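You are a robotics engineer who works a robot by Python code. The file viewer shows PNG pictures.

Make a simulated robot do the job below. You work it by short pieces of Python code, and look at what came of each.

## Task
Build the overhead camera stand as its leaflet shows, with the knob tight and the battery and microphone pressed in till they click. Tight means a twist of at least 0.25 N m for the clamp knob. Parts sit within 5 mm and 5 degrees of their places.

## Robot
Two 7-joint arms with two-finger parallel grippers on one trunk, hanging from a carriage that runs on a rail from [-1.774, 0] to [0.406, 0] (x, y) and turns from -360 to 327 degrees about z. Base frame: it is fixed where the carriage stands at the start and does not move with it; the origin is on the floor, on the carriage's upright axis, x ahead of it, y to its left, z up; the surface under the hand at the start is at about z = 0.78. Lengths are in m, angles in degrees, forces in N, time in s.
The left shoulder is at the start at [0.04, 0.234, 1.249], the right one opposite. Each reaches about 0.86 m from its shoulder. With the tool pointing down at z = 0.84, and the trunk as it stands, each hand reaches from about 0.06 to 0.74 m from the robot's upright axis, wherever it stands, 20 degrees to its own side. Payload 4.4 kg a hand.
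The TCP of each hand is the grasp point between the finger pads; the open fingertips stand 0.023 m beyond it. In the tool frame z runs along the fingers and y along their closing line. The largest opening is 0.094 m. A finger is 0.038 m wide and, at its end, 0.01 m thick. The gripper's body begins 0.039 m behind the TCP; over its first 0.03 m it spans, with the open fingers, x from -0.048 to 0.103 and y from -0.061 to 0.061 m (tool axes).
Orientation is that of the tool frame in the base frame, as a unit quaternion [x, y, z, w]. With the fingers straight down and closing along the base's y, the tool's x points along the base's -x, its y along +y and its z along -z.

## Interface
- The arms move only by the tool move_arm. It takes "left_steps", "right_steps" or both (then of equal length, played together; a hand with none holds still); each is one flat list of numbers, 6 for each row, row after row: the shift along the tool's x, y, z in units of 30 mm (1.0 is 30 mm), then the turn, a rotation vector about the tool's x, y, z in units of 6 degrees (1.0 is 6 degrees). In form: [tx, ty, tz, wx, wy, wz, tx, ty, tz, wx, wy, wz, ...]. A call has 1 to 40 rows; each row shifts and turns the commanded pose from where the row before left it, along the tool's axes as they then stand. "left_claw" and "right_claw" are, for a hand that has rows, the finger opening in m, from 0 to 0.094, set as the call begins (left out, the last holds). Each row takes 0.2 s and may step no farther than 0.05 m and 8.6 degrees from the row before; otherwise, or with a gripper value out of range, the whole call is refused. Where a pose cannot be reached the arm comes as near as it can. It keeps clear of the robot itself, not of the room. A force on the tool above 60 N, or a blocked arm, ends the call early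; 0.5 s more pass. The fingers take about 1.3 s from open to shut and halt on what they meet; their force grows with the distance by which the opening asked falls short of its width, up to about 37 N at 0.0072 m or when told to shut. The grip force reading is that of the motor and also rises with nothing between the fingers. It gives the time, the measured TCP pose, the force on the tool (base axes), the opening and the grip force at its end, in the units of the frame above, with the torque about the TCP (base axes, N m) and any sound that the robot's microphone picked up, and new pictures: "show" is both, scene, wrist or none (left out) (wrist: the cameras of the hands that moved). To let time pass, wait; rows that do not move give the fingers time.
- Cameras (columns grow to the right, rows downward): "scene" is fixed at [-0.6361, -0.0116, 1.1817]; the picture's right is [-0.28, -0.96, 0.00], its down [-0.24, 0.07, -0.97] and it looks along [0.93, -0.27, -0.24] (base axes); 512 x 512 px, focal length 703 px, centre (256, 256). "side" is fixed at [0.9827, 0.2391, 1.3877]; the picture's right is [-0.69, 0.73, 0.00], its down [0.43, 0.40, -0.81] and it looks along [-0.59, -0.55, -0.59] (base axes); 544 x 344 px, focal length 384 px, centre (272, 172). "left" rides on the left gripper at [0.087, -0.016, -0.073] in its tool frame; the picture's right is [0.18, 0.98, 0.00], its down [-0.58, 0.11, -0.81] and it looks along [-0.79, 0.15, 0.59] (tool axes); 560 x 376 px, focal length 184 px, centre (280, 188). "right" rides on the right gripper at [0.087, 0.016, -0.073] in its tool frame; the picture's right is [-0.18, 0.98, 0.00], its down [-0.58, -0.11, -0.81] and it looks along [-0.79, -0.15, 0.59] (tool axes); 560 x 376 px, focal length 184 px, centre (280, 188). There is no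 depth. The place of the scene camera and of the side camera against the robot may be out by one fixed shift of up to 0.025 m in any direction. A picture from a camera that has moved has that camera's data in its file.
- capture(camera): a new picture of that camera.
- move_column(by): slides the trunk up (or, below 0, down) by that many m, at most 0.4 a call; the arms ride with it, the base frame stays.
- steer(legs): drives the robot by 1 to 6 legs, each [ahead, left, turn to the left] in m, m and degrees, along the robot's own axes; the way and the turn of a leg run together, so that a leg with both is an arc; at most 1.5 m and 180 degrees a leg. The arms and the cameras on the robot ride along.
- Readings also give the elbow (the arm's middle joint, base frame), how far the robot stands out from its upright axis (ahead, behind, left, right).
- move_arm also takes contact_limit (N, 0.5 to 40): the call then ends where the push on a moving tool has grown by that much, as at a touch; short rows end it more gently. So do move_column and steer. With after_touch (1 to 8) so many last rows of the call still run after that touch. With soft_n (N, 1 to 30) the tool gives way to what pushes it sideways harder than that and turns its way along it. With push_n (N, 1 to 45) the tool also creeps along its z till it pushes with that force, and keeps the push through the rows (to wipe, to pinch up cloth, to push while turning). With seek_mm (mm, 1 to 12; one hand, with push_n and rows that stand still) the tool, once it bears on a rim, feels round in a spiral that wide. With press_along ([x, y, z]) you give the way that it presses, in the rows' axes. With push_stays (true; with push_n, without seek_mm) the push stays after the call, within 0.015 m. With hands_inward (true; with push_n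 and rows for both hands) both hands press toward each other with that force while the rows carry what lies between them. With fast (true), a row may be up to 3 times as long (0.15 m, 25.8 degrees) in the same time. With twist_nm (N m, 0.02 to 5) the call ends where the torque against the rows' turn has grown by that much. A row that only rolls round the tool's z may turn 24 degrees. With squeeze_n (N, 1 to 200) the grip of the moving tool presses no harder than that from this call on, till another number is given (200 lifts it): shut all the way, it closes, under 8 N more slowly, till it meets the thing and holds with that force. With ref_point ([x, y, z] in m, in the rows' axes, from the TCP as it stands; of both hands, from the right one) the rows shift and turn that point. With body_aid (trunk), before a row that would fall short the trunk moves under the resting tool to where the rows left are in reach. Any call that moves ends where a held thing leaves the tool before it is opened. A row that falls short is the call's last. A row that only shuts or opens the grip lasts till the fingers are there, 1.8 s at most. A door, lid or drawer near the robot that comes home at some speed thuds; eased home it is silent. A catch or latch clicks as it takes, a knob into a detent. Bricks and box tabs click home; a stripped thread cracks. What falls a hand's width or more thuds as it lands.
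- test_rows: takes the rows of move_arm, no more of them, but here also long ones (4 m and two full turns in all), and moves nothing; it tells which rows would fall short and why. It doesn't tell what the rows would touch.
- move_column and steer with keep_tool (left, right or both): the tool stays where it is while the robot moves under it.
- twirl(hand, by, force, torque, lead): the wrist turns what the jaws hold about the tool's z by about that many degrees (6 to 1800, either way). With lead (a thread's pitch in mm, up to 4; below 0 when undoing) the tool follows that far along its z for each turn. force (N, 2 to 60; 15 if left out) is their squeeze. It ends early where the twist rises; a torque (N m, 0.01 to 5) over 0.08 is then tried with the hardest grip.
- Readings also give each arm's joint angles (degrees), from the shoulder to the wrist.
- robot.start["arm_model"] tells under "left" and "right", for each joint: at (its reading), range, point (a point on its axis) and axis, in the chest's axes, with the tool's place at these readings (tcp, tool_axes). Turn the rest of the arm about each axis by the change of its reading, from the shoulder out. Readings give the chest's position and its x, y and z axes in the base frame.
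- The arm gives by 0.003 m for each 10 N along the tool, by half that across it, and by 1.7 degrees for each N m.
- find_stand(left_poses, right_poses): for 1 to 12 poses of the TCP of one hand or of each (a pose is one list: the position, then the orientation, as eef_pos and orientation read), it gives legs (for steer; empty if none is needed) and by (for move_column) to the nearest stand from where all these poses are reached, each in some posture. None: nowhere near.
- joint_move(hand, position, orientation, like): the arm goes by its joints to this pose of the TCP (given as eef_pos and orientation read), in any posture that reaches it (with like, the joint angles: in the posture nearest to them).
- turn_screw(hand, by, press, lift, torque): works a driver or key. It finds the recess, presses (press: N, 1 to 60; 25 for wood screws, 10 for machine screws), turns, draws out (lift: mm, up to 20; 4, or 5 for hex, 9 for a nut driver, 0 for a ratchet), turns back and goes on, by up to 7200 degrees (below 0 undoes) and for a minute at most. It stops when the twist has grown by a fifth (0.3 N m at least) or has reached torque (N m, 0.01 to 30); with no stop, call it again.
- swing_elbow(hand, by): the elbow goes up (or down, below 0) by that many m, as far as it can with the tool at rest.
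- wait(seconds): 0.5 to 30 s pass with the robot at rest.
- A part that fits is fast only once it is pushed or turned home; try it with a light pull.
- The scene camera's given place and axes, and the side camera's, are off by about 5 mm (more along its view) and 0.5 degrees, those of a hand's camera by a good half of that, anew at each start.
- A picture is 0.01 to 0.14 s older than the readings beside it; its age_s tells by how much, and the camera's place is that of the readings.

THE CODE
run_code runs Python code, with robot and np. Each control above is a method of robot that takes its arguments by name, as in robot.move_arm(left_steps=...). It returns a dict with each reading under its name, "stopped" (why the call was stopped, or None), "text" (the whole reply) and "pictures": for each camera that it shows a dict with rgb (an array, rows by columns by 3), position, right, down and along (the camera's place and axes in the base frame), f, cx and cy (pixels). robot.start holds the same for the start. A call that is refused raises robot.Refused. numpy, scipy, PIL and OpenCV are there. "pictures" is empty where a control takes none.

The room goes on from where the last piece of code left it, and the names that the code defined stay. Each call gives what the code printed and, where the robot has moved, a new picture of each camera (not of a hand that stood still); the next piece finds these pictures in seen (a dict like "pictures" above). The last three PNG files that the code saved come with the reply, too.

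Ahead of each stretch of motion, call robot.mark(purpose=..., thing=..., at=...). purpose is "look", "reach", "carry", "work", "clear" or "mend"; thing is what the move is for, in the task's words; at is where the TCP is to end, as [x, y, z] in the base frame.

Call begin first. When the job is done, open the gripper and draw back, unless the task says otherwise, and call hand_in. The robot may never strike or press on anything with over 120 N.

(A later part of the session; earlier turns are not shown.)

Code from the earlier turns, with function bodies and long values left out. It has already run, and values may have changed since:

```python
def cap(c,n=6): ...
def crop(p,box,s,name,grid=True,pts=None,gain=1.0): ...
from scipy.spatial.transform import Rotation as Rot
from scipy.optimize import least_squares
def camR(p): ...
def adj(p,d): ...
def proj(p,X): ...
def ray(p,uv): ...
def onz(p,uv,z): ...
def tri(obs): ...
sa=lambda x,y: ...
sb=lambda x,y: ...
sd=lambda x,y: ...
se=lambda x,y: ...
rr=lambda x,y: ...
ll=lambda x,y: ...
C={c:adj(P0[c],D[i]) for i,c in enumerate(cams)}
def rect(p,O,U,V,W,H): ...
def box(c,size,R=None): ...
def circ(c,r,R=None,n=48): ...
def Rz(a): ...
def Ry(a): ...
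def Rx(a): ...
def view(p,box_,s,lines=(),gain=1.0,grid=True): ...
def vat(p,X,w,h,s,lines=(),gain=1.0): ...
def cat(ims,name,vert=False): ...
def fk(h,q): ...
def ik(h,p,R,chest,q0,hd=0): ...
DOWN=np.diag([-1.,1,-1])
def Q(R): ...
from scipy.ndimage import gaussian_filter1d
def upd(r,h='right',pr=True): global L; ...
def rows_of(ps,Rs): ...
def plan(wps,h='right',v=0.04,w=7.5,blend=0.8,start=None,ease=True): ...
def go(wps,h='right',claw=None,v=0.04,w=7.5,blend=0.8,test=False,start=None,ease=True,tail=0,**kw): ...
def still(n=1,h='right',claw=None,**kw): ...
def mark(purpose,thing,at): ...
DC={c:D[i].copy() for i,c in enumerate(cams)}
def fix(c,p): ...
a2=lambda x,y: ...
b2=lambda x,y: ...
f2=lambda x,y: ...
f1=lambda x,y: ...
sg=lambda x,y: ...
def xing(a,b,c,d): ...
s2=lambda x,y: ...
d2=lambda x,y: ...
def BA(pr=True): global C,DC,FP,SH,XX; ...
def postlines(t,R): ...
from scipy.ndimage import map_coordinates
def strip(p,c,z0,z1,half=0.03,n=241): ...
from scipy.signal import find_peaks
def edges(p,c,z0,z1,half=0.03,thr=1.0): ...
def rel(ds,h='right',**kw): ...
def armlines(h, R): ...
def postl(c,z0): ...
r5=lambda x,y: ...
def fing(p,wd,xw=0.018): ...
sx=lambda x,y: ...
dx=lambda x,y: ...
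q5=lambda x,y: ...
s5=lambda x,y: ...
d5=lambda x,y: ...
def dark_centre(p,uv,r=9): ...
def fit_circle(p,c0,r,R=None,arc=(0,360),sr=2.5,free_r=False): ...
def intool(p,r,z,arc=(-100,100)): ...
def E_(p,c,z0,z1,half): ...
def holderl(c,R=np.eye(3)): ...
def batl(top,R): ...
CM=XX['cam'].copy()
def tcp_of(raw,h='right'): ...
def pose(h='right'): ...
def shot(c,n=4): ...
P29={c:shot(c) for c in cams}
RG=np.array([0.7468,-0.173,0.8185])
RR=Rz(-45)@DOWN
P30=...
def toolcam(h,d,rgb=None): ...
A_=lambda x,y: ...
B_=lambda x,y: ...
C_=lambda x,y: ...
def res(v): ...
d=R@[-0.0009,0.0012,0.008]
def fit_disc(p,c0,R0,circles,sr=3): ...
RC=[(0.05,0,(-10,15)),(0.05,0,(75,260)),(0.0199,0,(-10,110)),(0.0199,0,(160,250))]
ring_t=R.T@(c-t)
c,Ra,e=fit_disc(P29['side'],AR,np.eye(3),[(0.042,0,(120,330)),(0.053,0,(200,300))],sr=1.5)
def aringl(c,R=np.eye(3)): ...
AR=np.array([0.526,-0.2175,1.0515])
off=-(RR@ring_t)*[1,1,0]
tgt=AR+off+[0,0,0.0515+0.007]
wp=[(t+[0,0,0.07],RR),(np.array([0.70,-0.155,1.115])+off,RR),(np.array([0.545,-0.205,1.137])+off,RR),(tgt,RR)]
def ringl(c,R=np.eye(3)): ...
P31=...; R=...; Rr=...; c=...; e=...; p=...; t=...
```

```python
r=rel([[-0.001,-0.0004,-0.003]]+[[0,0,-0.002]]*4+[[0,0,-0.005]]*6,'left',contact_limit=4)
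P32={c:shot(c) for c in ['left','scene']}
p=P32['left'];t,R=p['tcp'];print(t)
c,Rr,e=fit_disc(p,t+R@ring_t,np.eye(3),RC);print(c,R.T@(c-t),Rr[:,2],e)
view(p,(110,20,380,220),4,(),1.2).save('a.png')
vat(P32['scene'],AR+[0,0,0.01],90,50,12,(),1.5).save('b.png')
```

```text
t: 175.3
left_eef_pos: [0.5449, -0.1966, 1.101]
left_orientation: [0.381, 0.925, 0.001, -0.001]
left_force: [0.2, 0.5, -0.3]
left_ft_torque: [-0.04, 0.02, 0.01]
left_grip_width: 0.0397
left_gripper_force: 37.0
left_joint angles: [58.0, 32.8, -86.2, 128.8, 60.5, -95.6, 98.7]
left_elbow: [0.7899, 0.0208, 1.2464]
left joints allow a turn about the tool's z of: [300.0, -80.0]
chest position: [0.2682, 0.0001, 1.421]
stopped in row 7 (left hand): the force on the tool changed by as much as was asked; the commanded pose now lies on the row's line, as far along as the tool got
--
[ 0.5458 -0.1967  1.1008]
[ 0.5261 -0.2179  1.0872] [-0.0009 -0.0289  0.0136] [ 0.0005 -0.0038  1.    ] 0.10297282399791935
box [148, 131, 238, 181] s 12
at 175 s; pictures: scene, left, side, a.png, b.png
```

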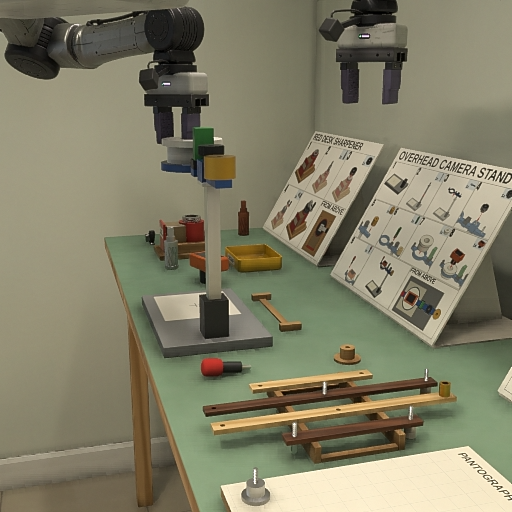

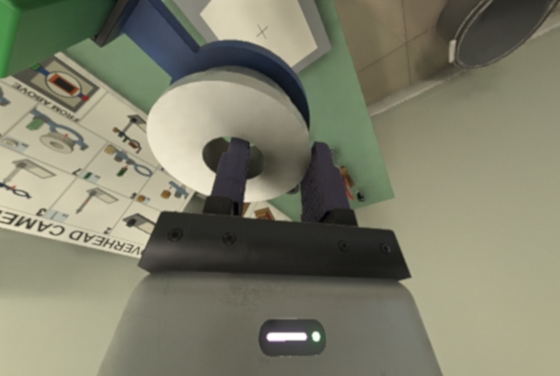

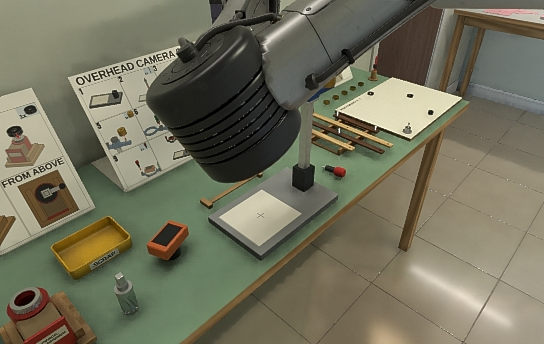

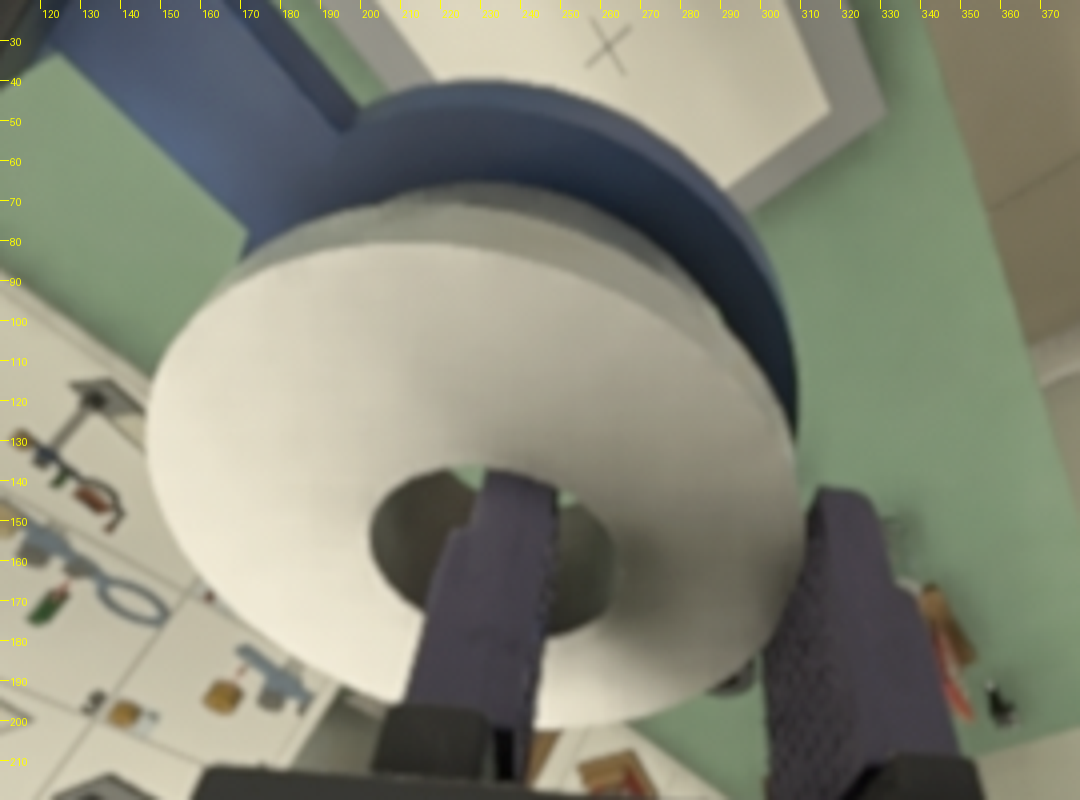

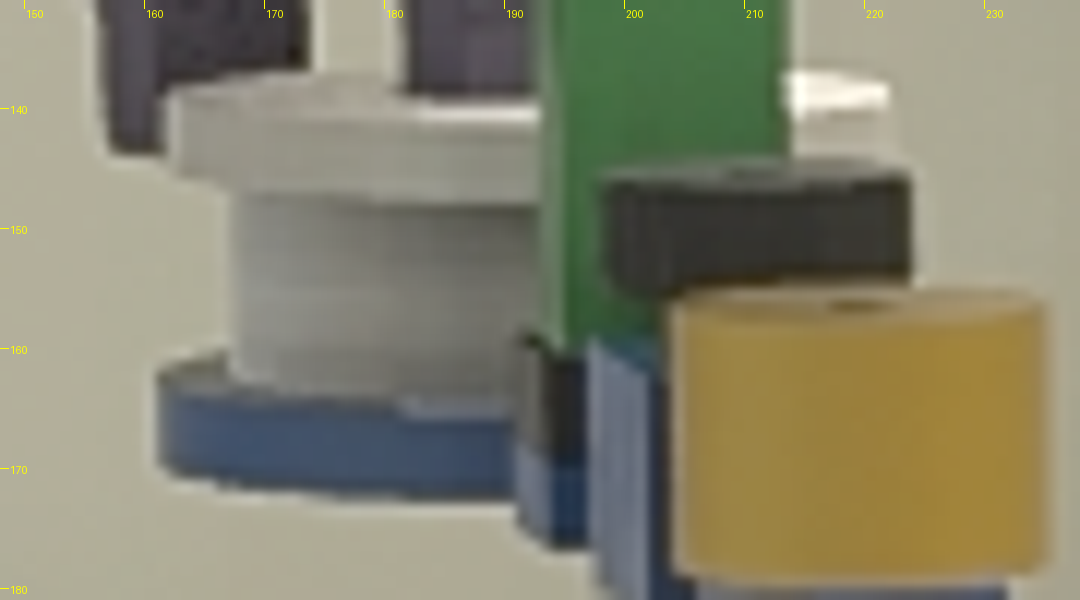

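```python
def radial(p,c,z,angs,r0,r1):
    out=[]
    for a in angs:
        rr_=np.arange(r0,r1,0.0001);aa=np.radians(a+np.linspace(-4,4,17))
        X=np.stack([c[0]+rr_[None]*np.cos(aa)[:,None],c[1]+rr_[None]*np.sin(aa)[:,None],z+0*rr_[None]*aa[:,None]],-1)
        uv=proj(p,X)-.5
        pr=np.stack([map_coordinates(p['rgb'][...,k].astype(float),[uv[...,1],uv[...,0]],order=3) for k in range(3)],-1).mean(0)
        g=np.linalg.norm(gaussian_filter1d(pr,3,axis=0,order=1),axis=1);k,_=find_peaks(g,height=0.35)
        print(a,[(round(float(rr_[i])*1000,1),round(float(g[i]),1)) for i in k])
print('P31');radial(P31['left'],AR,1.0500,range(70,200,20),0.038,0.057)
print('P32');radial(P32['left'],c,c[2]-0.038,range(70,200,20),0.038,0.057)
```

```text
P31
70 [(43.5, 6.4), (52.2, 8.8), (54.2, 0.4)]
90 [(39.8, 0.8), (42.0, 9.7), (43.9, 0.6), (45.4, 0.4), (51.8, 4.9), (53.4, 3.8)]
110 [(38.5, 8.8), (41.6, 17.6), (43.4, 0.9), (51.5, 4.1), (54.3, 14.0), (56.0, 0.5)]
130 [(38.4, 5.6), (41.3, 18.9), (43.0, 0.9), (45.0, 0.5), (51.3, 3.6), (53.0, 0.7), (54.4, 17.0), (56.0, 1.3)]
150 [(38.4, 2.0), (41.2, 9.6), (42.8, 0.4), (43.6, 0.4), (46.4, 0.5), (47.6, 0.4), (51.3, 1.4), (53.8, 15.6), (55.9, 0.8)]
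170 [(39.1, 1.2), (41.2, 8.1), (44.3, 0.5), (45.5, 0.4), (46.6, 0.4), (48.7, 0.4), (51.6, 0.7)]
190 [(39.5, 3.1), (40.6, 2.8), (44.3, 3.4), (47.9, 0.5), (49.3, 0.5), (51.8, 1.0), (53.9, 0.5), (55.5, 0.5)]
P32
70 [(41.7, 0.8), (46.3, 6.7), (52.6, 9.6), (54.7, 0.4)]
90 [(39.7, 0.7), (42.7, 10.7), (44.6, 0.6), (52.4, 5.3), (54.1, 4.2)]
110 [(38.7, 6.2), (42.3, 5.5), (44.1, 0.5), (45.7, 0.5), (47.7, 0.4), (52.0, 4.3), (55.0, 14.9)]
130 [(38.4, 3.3), (40.2, 0.6), (42.2, 4.9), (44.1, 0.8), (45.9, 0.7), (48.3, 0.5), (51.7, 3.0), (55.1, 18.9), (56.6, 0.6)]
150 [(39.1, 5.6), (42.0, 3.9), (43.6, 0.6), (45.6, 0.5), (46.9, 0.4), (48.0, 0.4), (51.5, 1.7), (54.2, 13.3), (56.1, 0.8)]
170 [(38.4, 0.8), (39.6, 1.1), (40.8, 0.4), (42.5, 7.4), (44.8, 0.7), (46.3, 0.6), (47.5, 0.5), (48.9, 0.5), (50.1, 0.6)]
190 [(39.0, 0.5), (39.9, 0.4), (43.1, 3.9), (44.8, 3.0), (47.5, 3.7), (51.5, 1.7), (54.6, 0.6)]
at 175 s; pictures: none, as the robot has not moved
```

```python
r=rel([[0.0008,-0.0006,0.0003],[0,0,0]]+[[0,0,-0.002]]*3+[[0,0,-0.005]]*6,'left',contact_limit=4)
P33={c:shot(c) for c in ['left','scene']}
p=P33['left'];t,R=p['tcp'];print(t)
c,Rr,e=fit_disc(p,t+R@ring_t,np.eye(3),RC);print(c,R.T@(c-t),Rr[:,2],e)
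view(p,(110,20,380,220),4,(),1.2).save('a.png')
vat(P33['scene'],AR+[0,0,0.01],90,50,12,(),1.5).save('b.png')
if t[2]>1.09: radial(p,c,c[2]-0.038,range(90,180,20),0.040,0.054)
```

```text
t: 180.3
left_eef_pos: [0.5451, -0.1983, 1.0718]
left_orientation: [0.381, 0.925, 0.001, -0.001]
left_force: [0.9, -0.2, 0.1]
left_ft_torque: [-0.09, 0.0, 0.0]
left_grip_width: 0.0397
left_gripper_force: 37.2
left_joint angles: [55.5, 32.7, -87.9, 126.1, 56.8, -93.2, 96.9]
left_elbow: [0.7843, 0.0258, 1.2314]
left joints allow a turn about the tool's z of: [300.0, -90.0]
chest position: [0.2682, 0.0001, 1.421]
stopped in row 11 (left hand): the force on the tool changed by as much as was asked; the commanded pose now lies on the row's line, as far along as the tool got
--
[ 0.5462 -0.1989  1.0729]
[ 0.5265 -0.22    1.0594] [-0.0008 -0.0289  0.0135] [-0.002  -0.0052  1.    ] 0.10340505769913422
box [148, 131, 238, 181] s 12
at 180 s; pictures: scene, left, side, a.png, b.png
```

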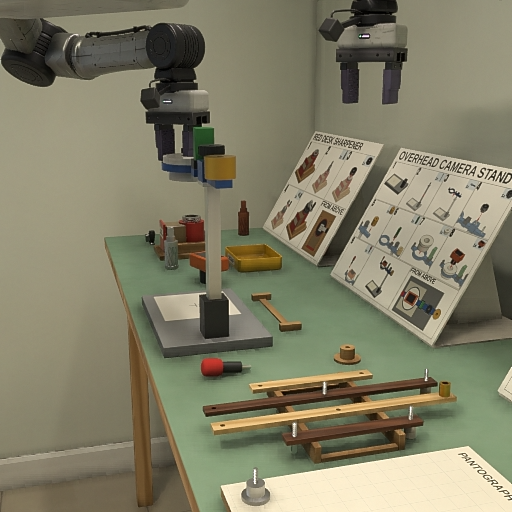

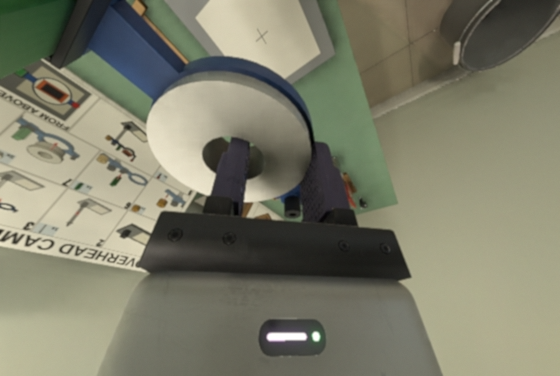

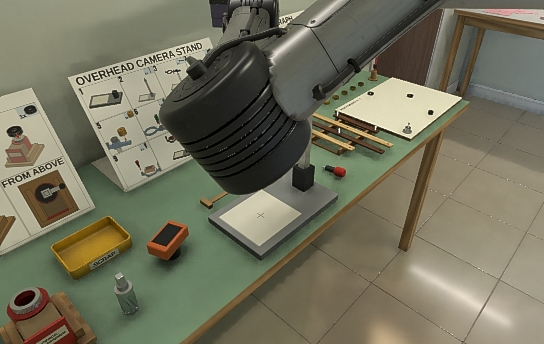

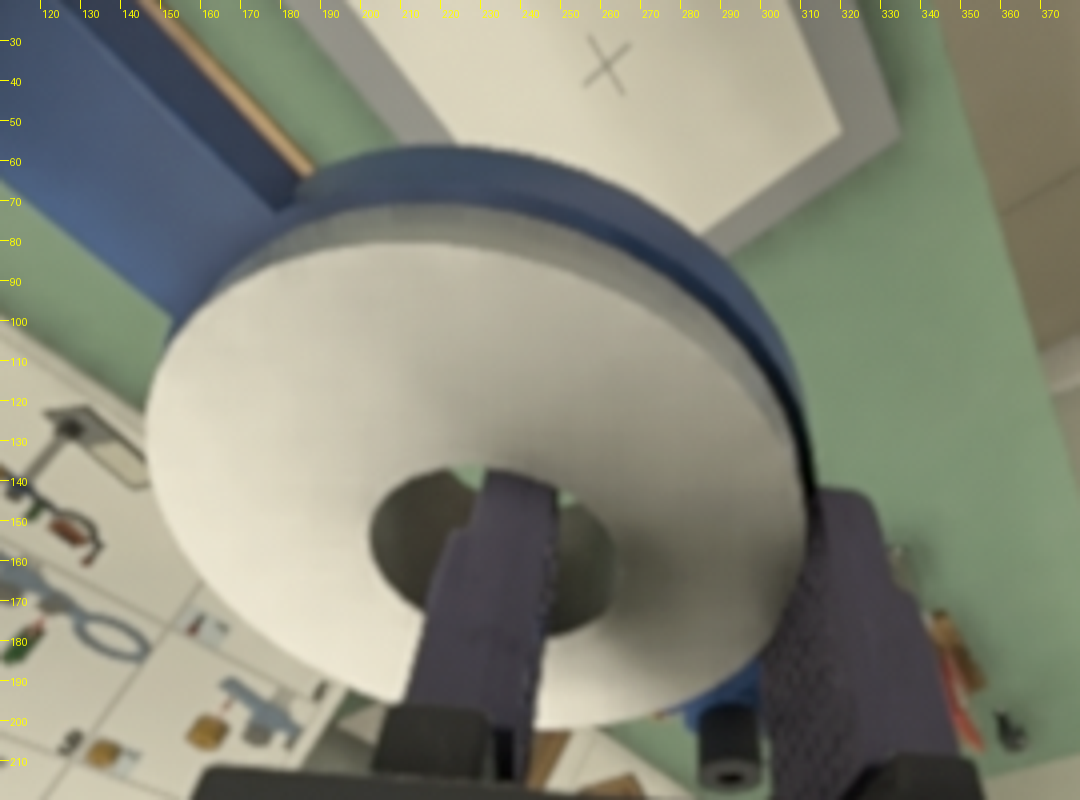

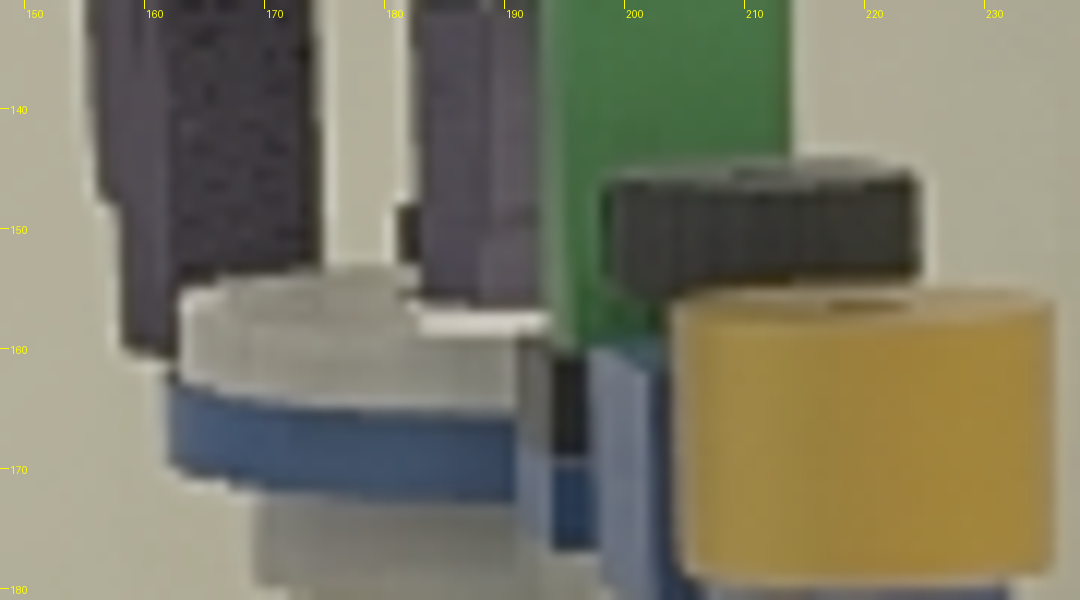

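```python
t,R=pose('left')
mark('clear','ring light',t+[0,0,0.03])
still(3,'left',claw=0.047)
r=rel([[0,0,0.004],[0,0,0.008],[0,0,0.018]],'left')
P34={c:shot(c) for c in ['left','scene','side']}
p=P34['left'];t,R=p['tcp'];print(t)
c,Rr,e=fit_disc(p,c,np.eye(3),RC);print(c,Rr[:,2],e);LT=c.copy()
B=np.array([onz(C['side'],(130+x/8,200+y/8),0.836) for x,y in[(308,183),(425,219),(289,372),(168,333)]]);print(B,B.mean(0))
for i in range(4):
    d=B[(i+1)%4]-B[i];print(round(np.linalg.norm(d),4),round(np.degrees(np.arctan2(d[1],d[0])),1))
def caml(c,R): return box(c-R@[0,0,0.0135],[0.076,0.045,0.026],R)+circ(c-R@[0,0,0.055],0.0195,R)+box(c,[0.055,0.031,0],R)
view(fix('left',P30['left']['raw']),(50,120,210,230),7,caml(CM,Rz(15)),1.5).save('a.png')
```

```text
t: 183.8
left_eef_pos: [0.5451, -0.1984, 1.0718]
left_orientation: [0.38, 0.925, -0.001, 0.0]
left_force: [-0.2, 0.0, -0.9]
left_mean force: [0.22, -0.1, -0.07]
left_ft_torque: [-0.03, 0.0, -0.02]
left_grip_width: 0.047
left_gripper_force: 0.0
left_joint angles: [55.5, 32.7, -87.9, 126.1, 56.8, -93.2, 96.9]
left_elbow: [0.7829, 0.0267, 1.2314]
left joints allow a turn about the tool's z of: [300.0, -90.0]
chest position: [0.2681, 0.0, 1.421]
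--
t: 184.9
left_eef_pos: [0.5454, -0.1972, 1.1031]
left_orientation: [0.38, 0.925, 0.0, -0.002]
left_force: [-1.0, -0.4, 0.2]
left_ft_torque: [0.0, 0.03, -0.01]
left_grip_width: 0.047
left_gripper_force: 0.1
left_joint angles: [57.7, 32.8, -85.5, 128.8, 60.6, -96.1, 98.4]
left_elbow: [0.7891, 0.0222, 1.2457]
left joints allow a turn about the tool's z of: [290.0, -80.0]
chest position: [0.2681, 0.0001, 1.421]
--
[ 0.5474 -0.1977  1.102 ]
[ 0.5282 -0.2181  1.0582] [ 0.0095 -0.0028  1.    ] 0.09851888289246591
[[ 0.7032 -0.3096  0.836 ]
 [ 0.6902 -0.2764  0.836 ]
 [ 0.7445 -0.257   0.836 ]
 [ 0.7577 -0.2897  0.836 ]] [ 0.7239 -0.2832  0.836 ]
0.0356 111.5
0.0577 19.7
0.0352 -68.1
0.058 -159.9
at 185 s; pictures: scene, left, side, a.png
```

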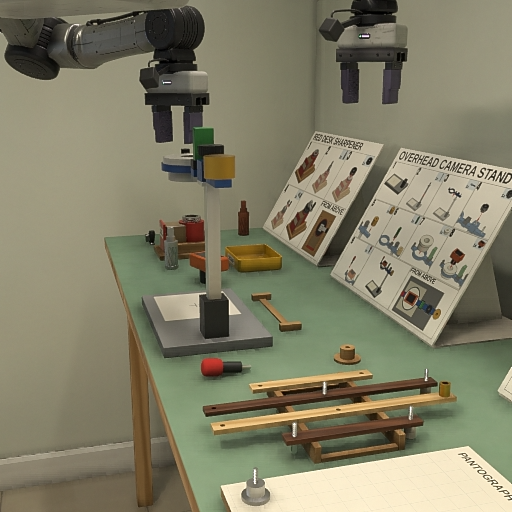

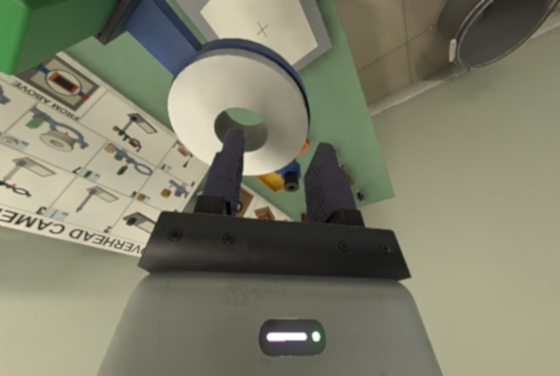

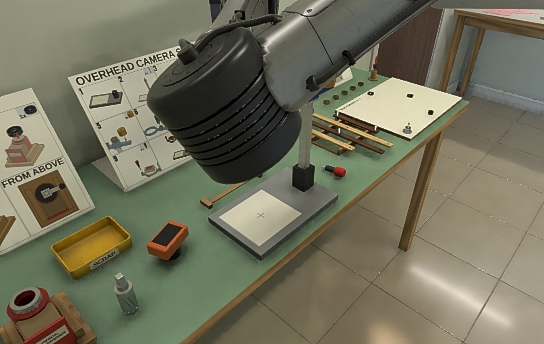

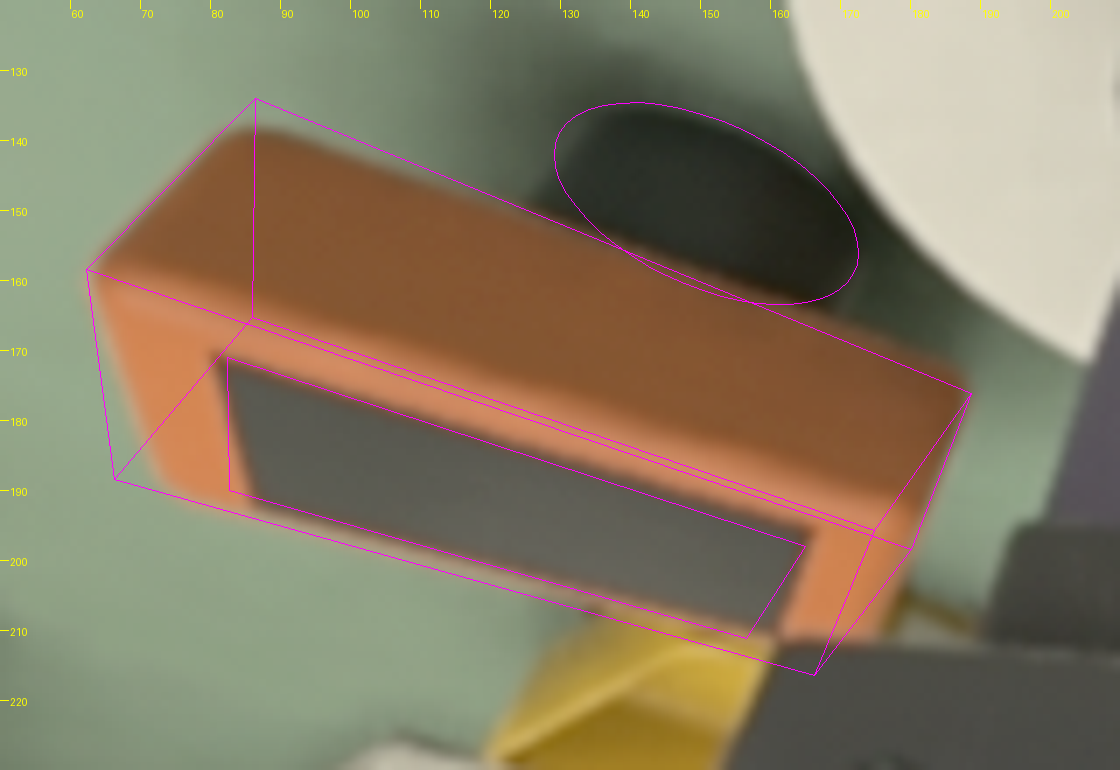

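```python
CM=np.array([0.7243,-0.2835,0.836]);RCm=Rz(20)@DOWN
wp=[([0.62,-0.225,1.125],Rz(-18)@DOWN),([0.722,-0.278,1.085],Rz(16)@DOWN),(CM+[0,0,0.13],RCm),(CM+[0,0,0.045],RCm)]
mark('reach','camera',CM)
def caml(c,R): return box(c-R@[0,0,0.0135],[0.076,0.045,0.026],R)+circ(c-R@[0,0,0.055],0.0195,R)+box(c,[0.057,0.034,0],R)
if go(wp,'left',test=True):
    go(wp,'left',claw=0.07,tail=1)
    P35={c:shot(c) for c in ['left','scene','side']}
    p=P35['left'];t,R=p['tcp'];print(t,R)
    view(p,(200,40,360,200),7,caml(CM,Rz(20)),1.5).save('a.png')
```

```text
15 rows: every row is in reach
t: 188.5
left_eef_pos: [0.7213, -0.2836, 0.8811]
left_orientation: [-0.169, 0.986, 0.003, 0.001]
left_force: [-0.2, -0.1, 0.0]
left_ft_torque: [0.0, -0.02, -0.03]
left_grip_width: 0.0698
left_gripper_force: 0.2
left_joint angles: [44.8, 25.5, -78.2, 71.2, 53.5, -69.6, 117.5]
left_elbow: [0.7389, 0.0164, 1.1758]
left joints allow a turn about the tool's z of: [300.0, -100.0]
chest position: [0.2682, 0.0, 1.4211]
--
[ 0.7221 -0.2824  0.8814] [[-0.943  -0.3329  0.0029]
 [-0.3329  0.9429  0.0059]
 [-0.0047  0.0046 -1.    ]]
at 188 s; pictures: scene, left, side, a.png
```

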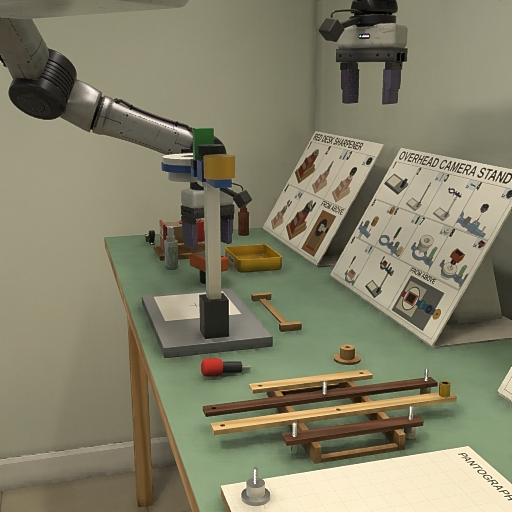

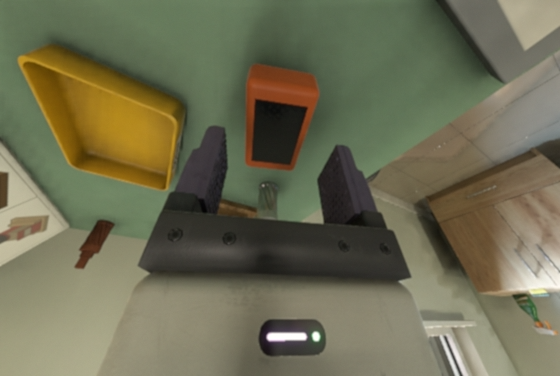

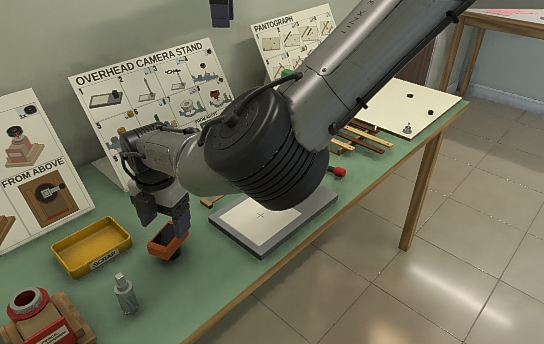

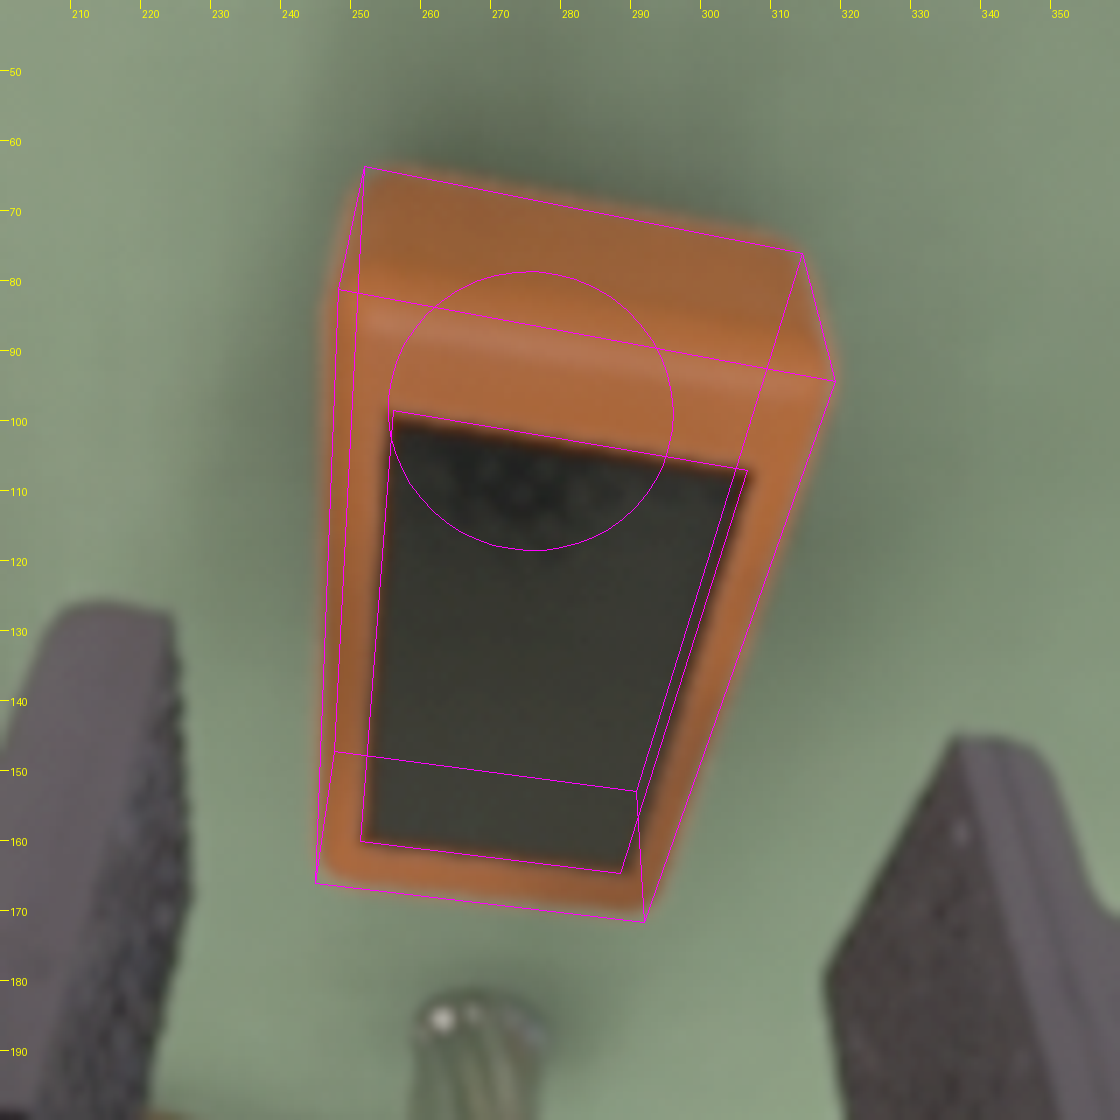

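```python
go([(CM+[0,0.0004,0.002],Rz(20.3)@DOWN)],'left',v=0.025,claw=0.064)
still(6,'left',claw=0.036)
P36={c:shot(c) for c in ['left','scene','side']}
p=P36['left'];t,R=p['tcp'];print(t,R)
view(p,(190,80,370,225),7,caml(t+R@[0,0,0.002],R@DOWN),1.5).save('a.png')
vat(P36['scene'],AR+[0,0,0.01],90,50,12,ringl(LT+[0,0,0.0015]),1.5).save('b.png')
```

```text
t: 189.6
left_eef_pos: [0.7255, -0.2853, 0.8395]
left_orientation: [-0.178, 0.984, -0.001, -0.001]
left_force: [0.1, -0.2, 0.1]
left_ft_torque: [0.01, -0.01, -0.02]
left_grip_width: 0.0639
left_gripper_force: 0.0
left_joint angles: [42.6, 21.5, -77.6, 61.1, 53.1, -64.1, 113.5]
left_elbow: [0.7163, 0.0025, 1.1602]
left joints allow a turn about the tool's z of: [290.0, -100.0]
chest position: [0.2682, 0.0, 1.4211]
--
t: 191.5
left_eef_pos: [0.7252, -0.285, 0.8393]
left_orientation: [-0.178, 0.984, -0.001, 0.0]
left_force: [0.5, 0.0, 0.3]
left_mean force: [0.1, -0.11, 0.11]
left_ft_torque: [0.01, 0.0, -0.04]
left_grip_width: 0.0477
left_gripper_force: 37.0
left_joint angles: [42.5, 21.5, -77.6, 61.2, 53.0, -64.0, 113.6]
left_elbow: [0.7163, 0.0025, 1.1602]
left joints allow a turn about the tool's z of: [290.0, -100.0]
chest position: [0.2681, 0.0, 1.4211]
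--
[ 0.7259 -0.2848  0.8384] [[-0.9366 -0.3505 -0.0018]
 [-0.3504  0.9366 -0.0026]
 [ 0.0026 -0.0018 -1.    ]]
box [148, 131, 238, 181] s 12
at 192 s; pictures: scene, left, side, a.png, b.png
```

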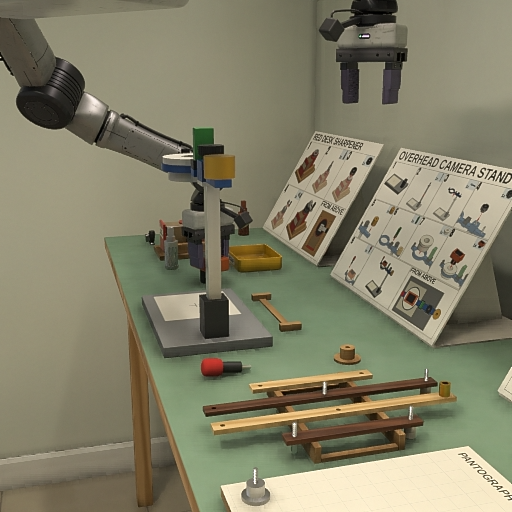

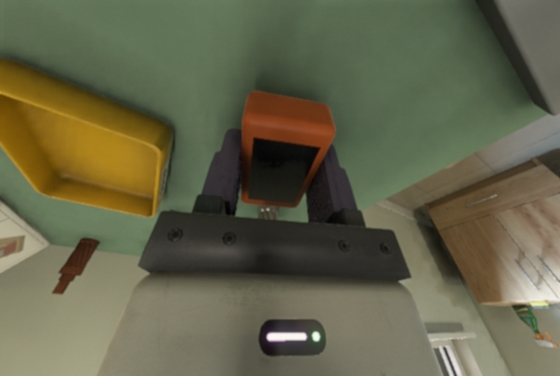

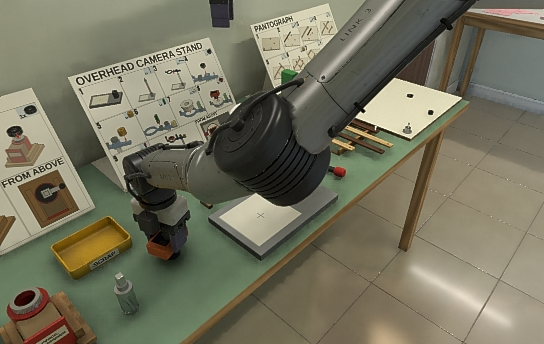

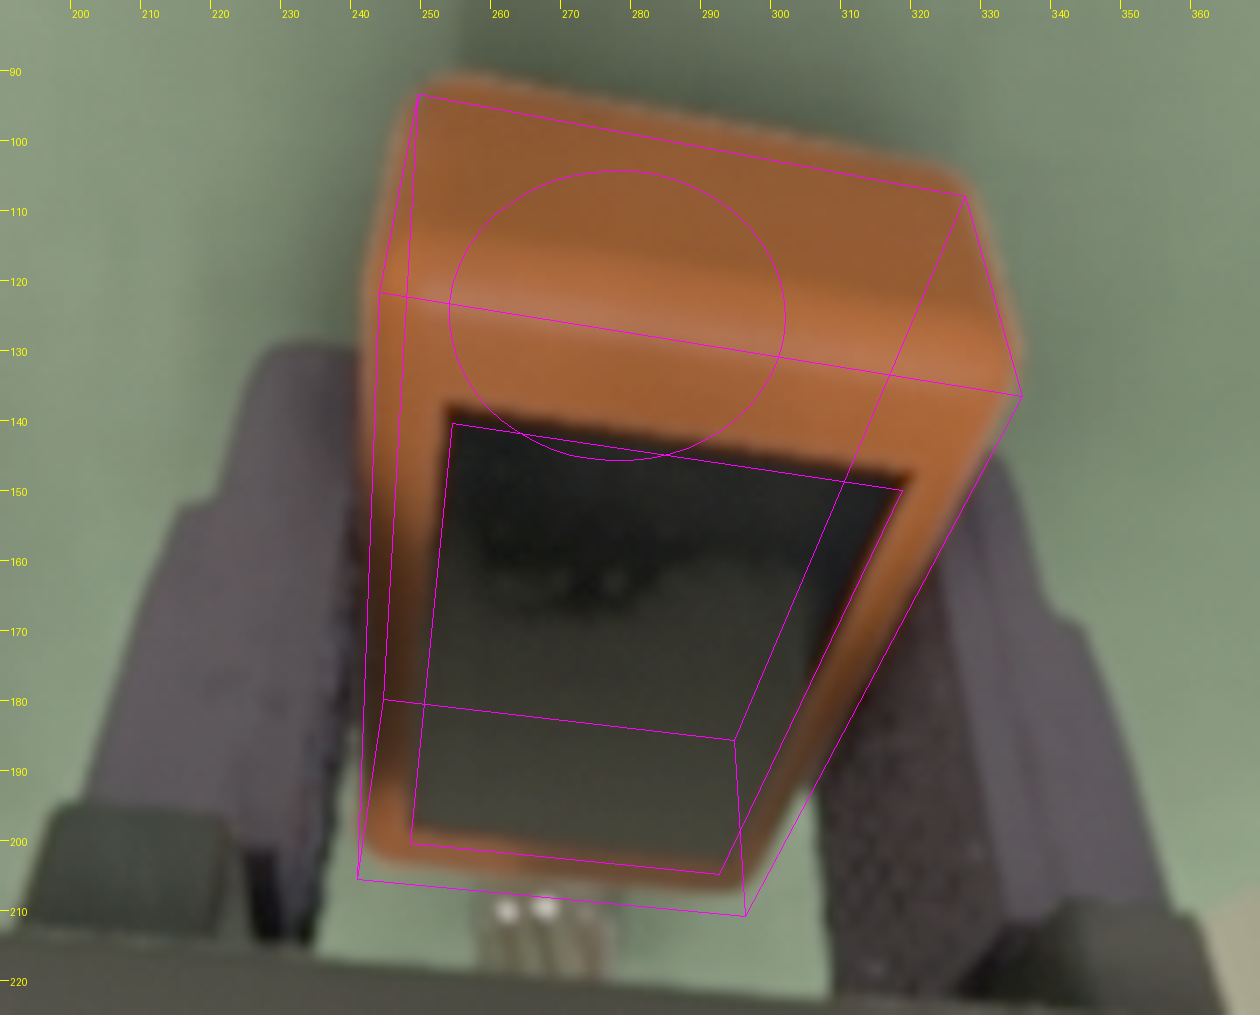

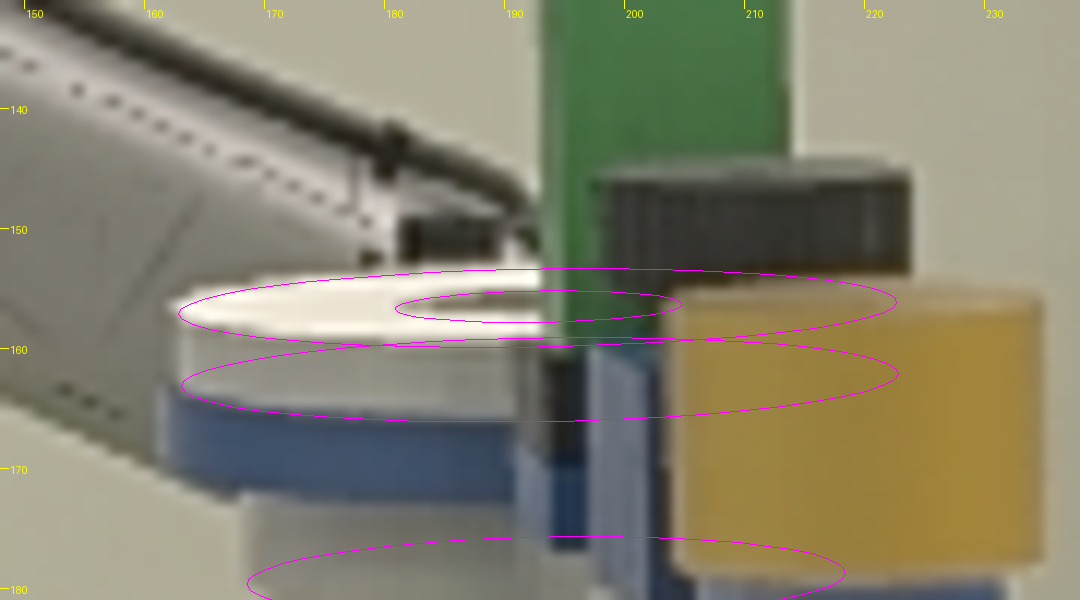

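```python
tc=toolcam('left',DC['left'])
Bs=np.array([onz(tc,(190+x/7,80+y/7),0.0024) for x,y in[(443,403),(922,472),(724,858),(408,825)]]);print(Bs,Bs.mean(0))
cam_t=np.array([Bs.mean(0)[0],0,0.0024])
tgt=LT-(DOWN@cam_t)*[1,1,0]+[0,0,0.0635]
wp=[(t+[0.002,0,0.08],R),([0.72,-0.278,1.11],Rz(15)@DOWN),([0.62,-0.238,1.15],Rz(4)@DOWN),(tgt+[0.012,0,0.016],DOWN),(tgt,DOWN)]
mark('carry','camera',tgt-[0,0,0.034])
def caml(c,R): return box(c-R@[0,0,0.014],[0.078,0.048,0.027],R)+circ(c-R@[0,0,0.055],0.0195,R)+box(c,[0.058,0.035,0],R)
if go(wp,'left',test=True,blend=0.6):
    go(wp,'left',tail=2,blend=0.6)
    P37={c:shot(c) for c in ['left','scene','side']}
    p=P37['left'];t,R=p['tcp'];print(t,R)
    Lh=caml(t+R@cam_t,R@DOWN)+ringl(LT)
    view(p,(170,20,400,225),5,Lh,1.3).save('a.png')
    vat(P37['scene'],AR+[0,0,0.03],90,60,12,Lh,1.5).save('b.png')
```

```text
[[ 0.0299 -0.0178  0.0024]
 [ 0.0302  0.018   0.0024]
 [-0.0257  0.0168  0.0024]
 [-0.0255 -0.0175  0.0024]] [ 0.0022 -0.0001  0.0024]
14 rows: every row is in reach
t: 194.8
left_eef_pos: [0.5275, -0.2167, 1.1206]
left_orientation: [-0.002, 1.0, 0.0, 0.003]
left_force: [-0.2, -0.4, -1.4]
left_mean force: [-0.43, 0.41, -2.11]
left_ft_torque: [-0.01, 0.02, -0.01]
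left_grip_width: 0.0477
left_gripper_force: 37.4
left_joint angles: [54.8, 27.2, -79.1, 127.6, 60.9, -103.4, 143.8]
left_elbow: [0.7652, -0.0032, 1.2208]
left joints allow a turn about the tool's z of: [330.0, -30.0]
chest position: [0.2675, -0.0002, 1.4181]
--
[ 0.528  -0.2178  1.1223] [[-1.     -0.003   0.0037]
 [-0.003   1.      0.0013]
 [-0.0037  0.0013 -1.    ]]
box [147, 114, 237, 174] s 12
at 195 s; pictures: scene, left, side, a.png, b.png
```

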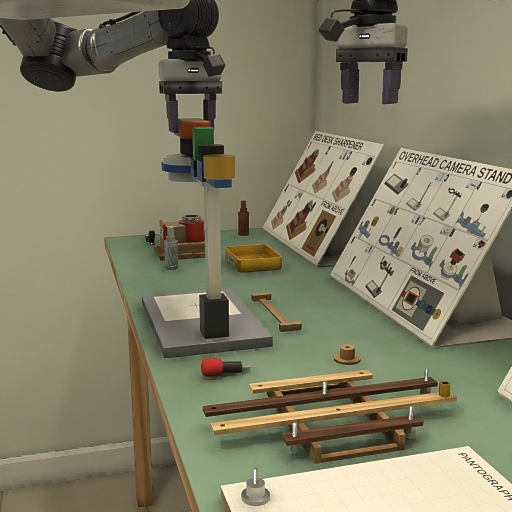

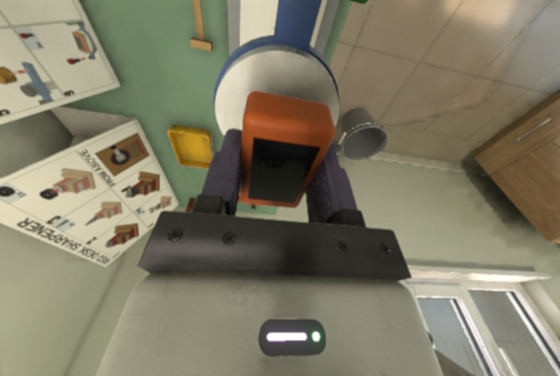

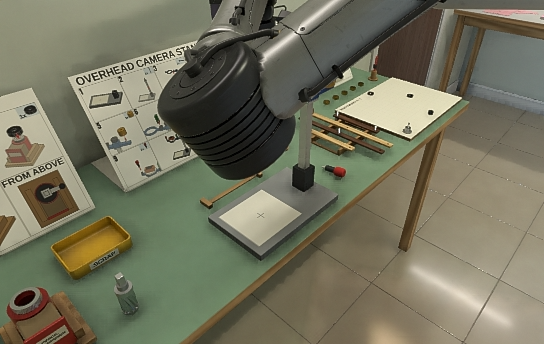

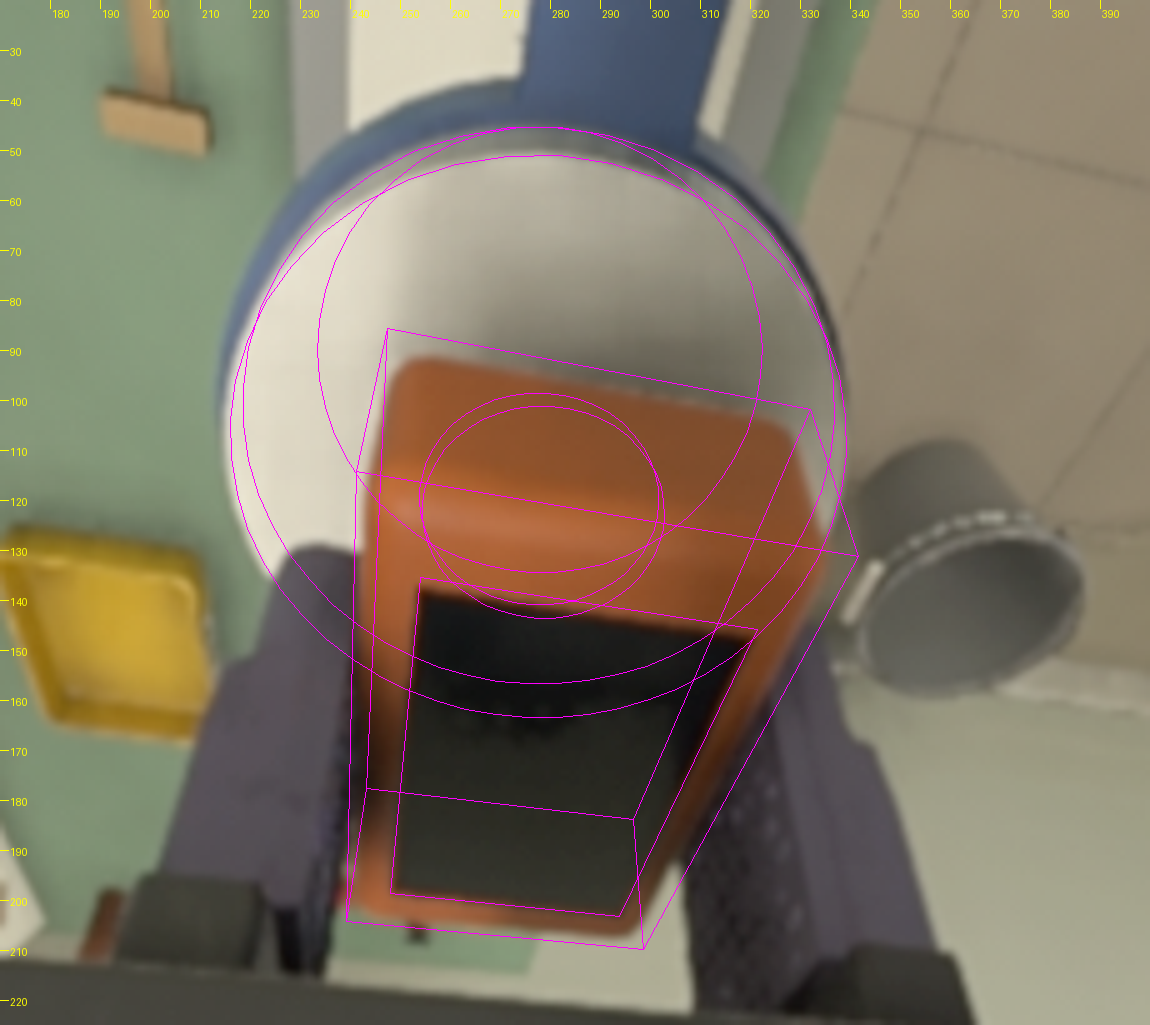

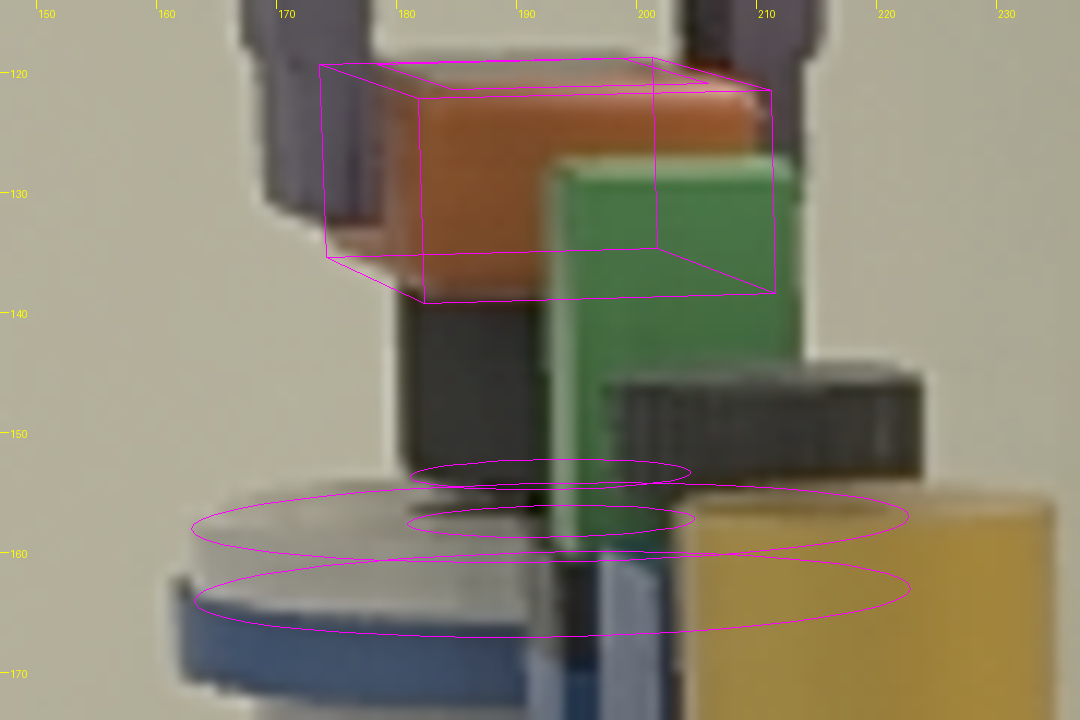

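```python
c,_,e=fit_circle(P37['left'],LT,0.05,arc=(100,280),sr=2.5);print(c,e)
r=rel([[0.0012,-0.0012,-0.003]]+[[0,0,-0.002]]*4+[[0,0,-0.005]]*6,'left',contact_limit=4)
P38={c:shot(c) for c in ['left','scene']}
p=P38['left'];t,R=p['tcp'];print(t)
c,_,e=fit_circle(p,LT,0.05,arc=(100,280),sr=2.5);print(c,R.T@(c-t),e)
view(p,(170,20,400,225),4,(),1.3).save('a.png')
vat(P38['scene'],AR+[0,0,0.02],90,60,12,(),1.5).save('b.png')
```

```text
[ 0.5269 -0.2183  1.0611] 0.802313102692148
t: 197.5
left_eef_pos: [0.5302, -0.2186, 1.0896]
left_orientation: [-0.002, 1.0, 0.0, 0.002]
left_force: [-0.2, 0.8, -1.5]
left_ft_torque: [0.0, 0.03, 0.01]
left_grip_width: 0.0477
left_gripper_force: 37.6
left_joint angles: [52.2, 27.9, -81.0, 124.6, 56.9, -100.2, 140.9]
left_elbow: [0.7639, 0.0081, 1.2134]
left joints allow a turn about the tool's z of: [340.0, -40.0]
chest position: [0.2674, -0.0002, 1.418]
stopped in row 11 (left hand): the force on the tool changed by as much as was asked; the commanded pose now lies on the row's line, as far along as the tool got
--
[ 0.5327 -0.2186  1.0907]
[ 0.5299 -0.2187  1.0559] [ 0.003  -0.0002  0.0348] 0.9796978536075678
box [148, 120, 238, 180] s 12
at 198 s; pictures: scene, left, side, a.png, b.png
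```

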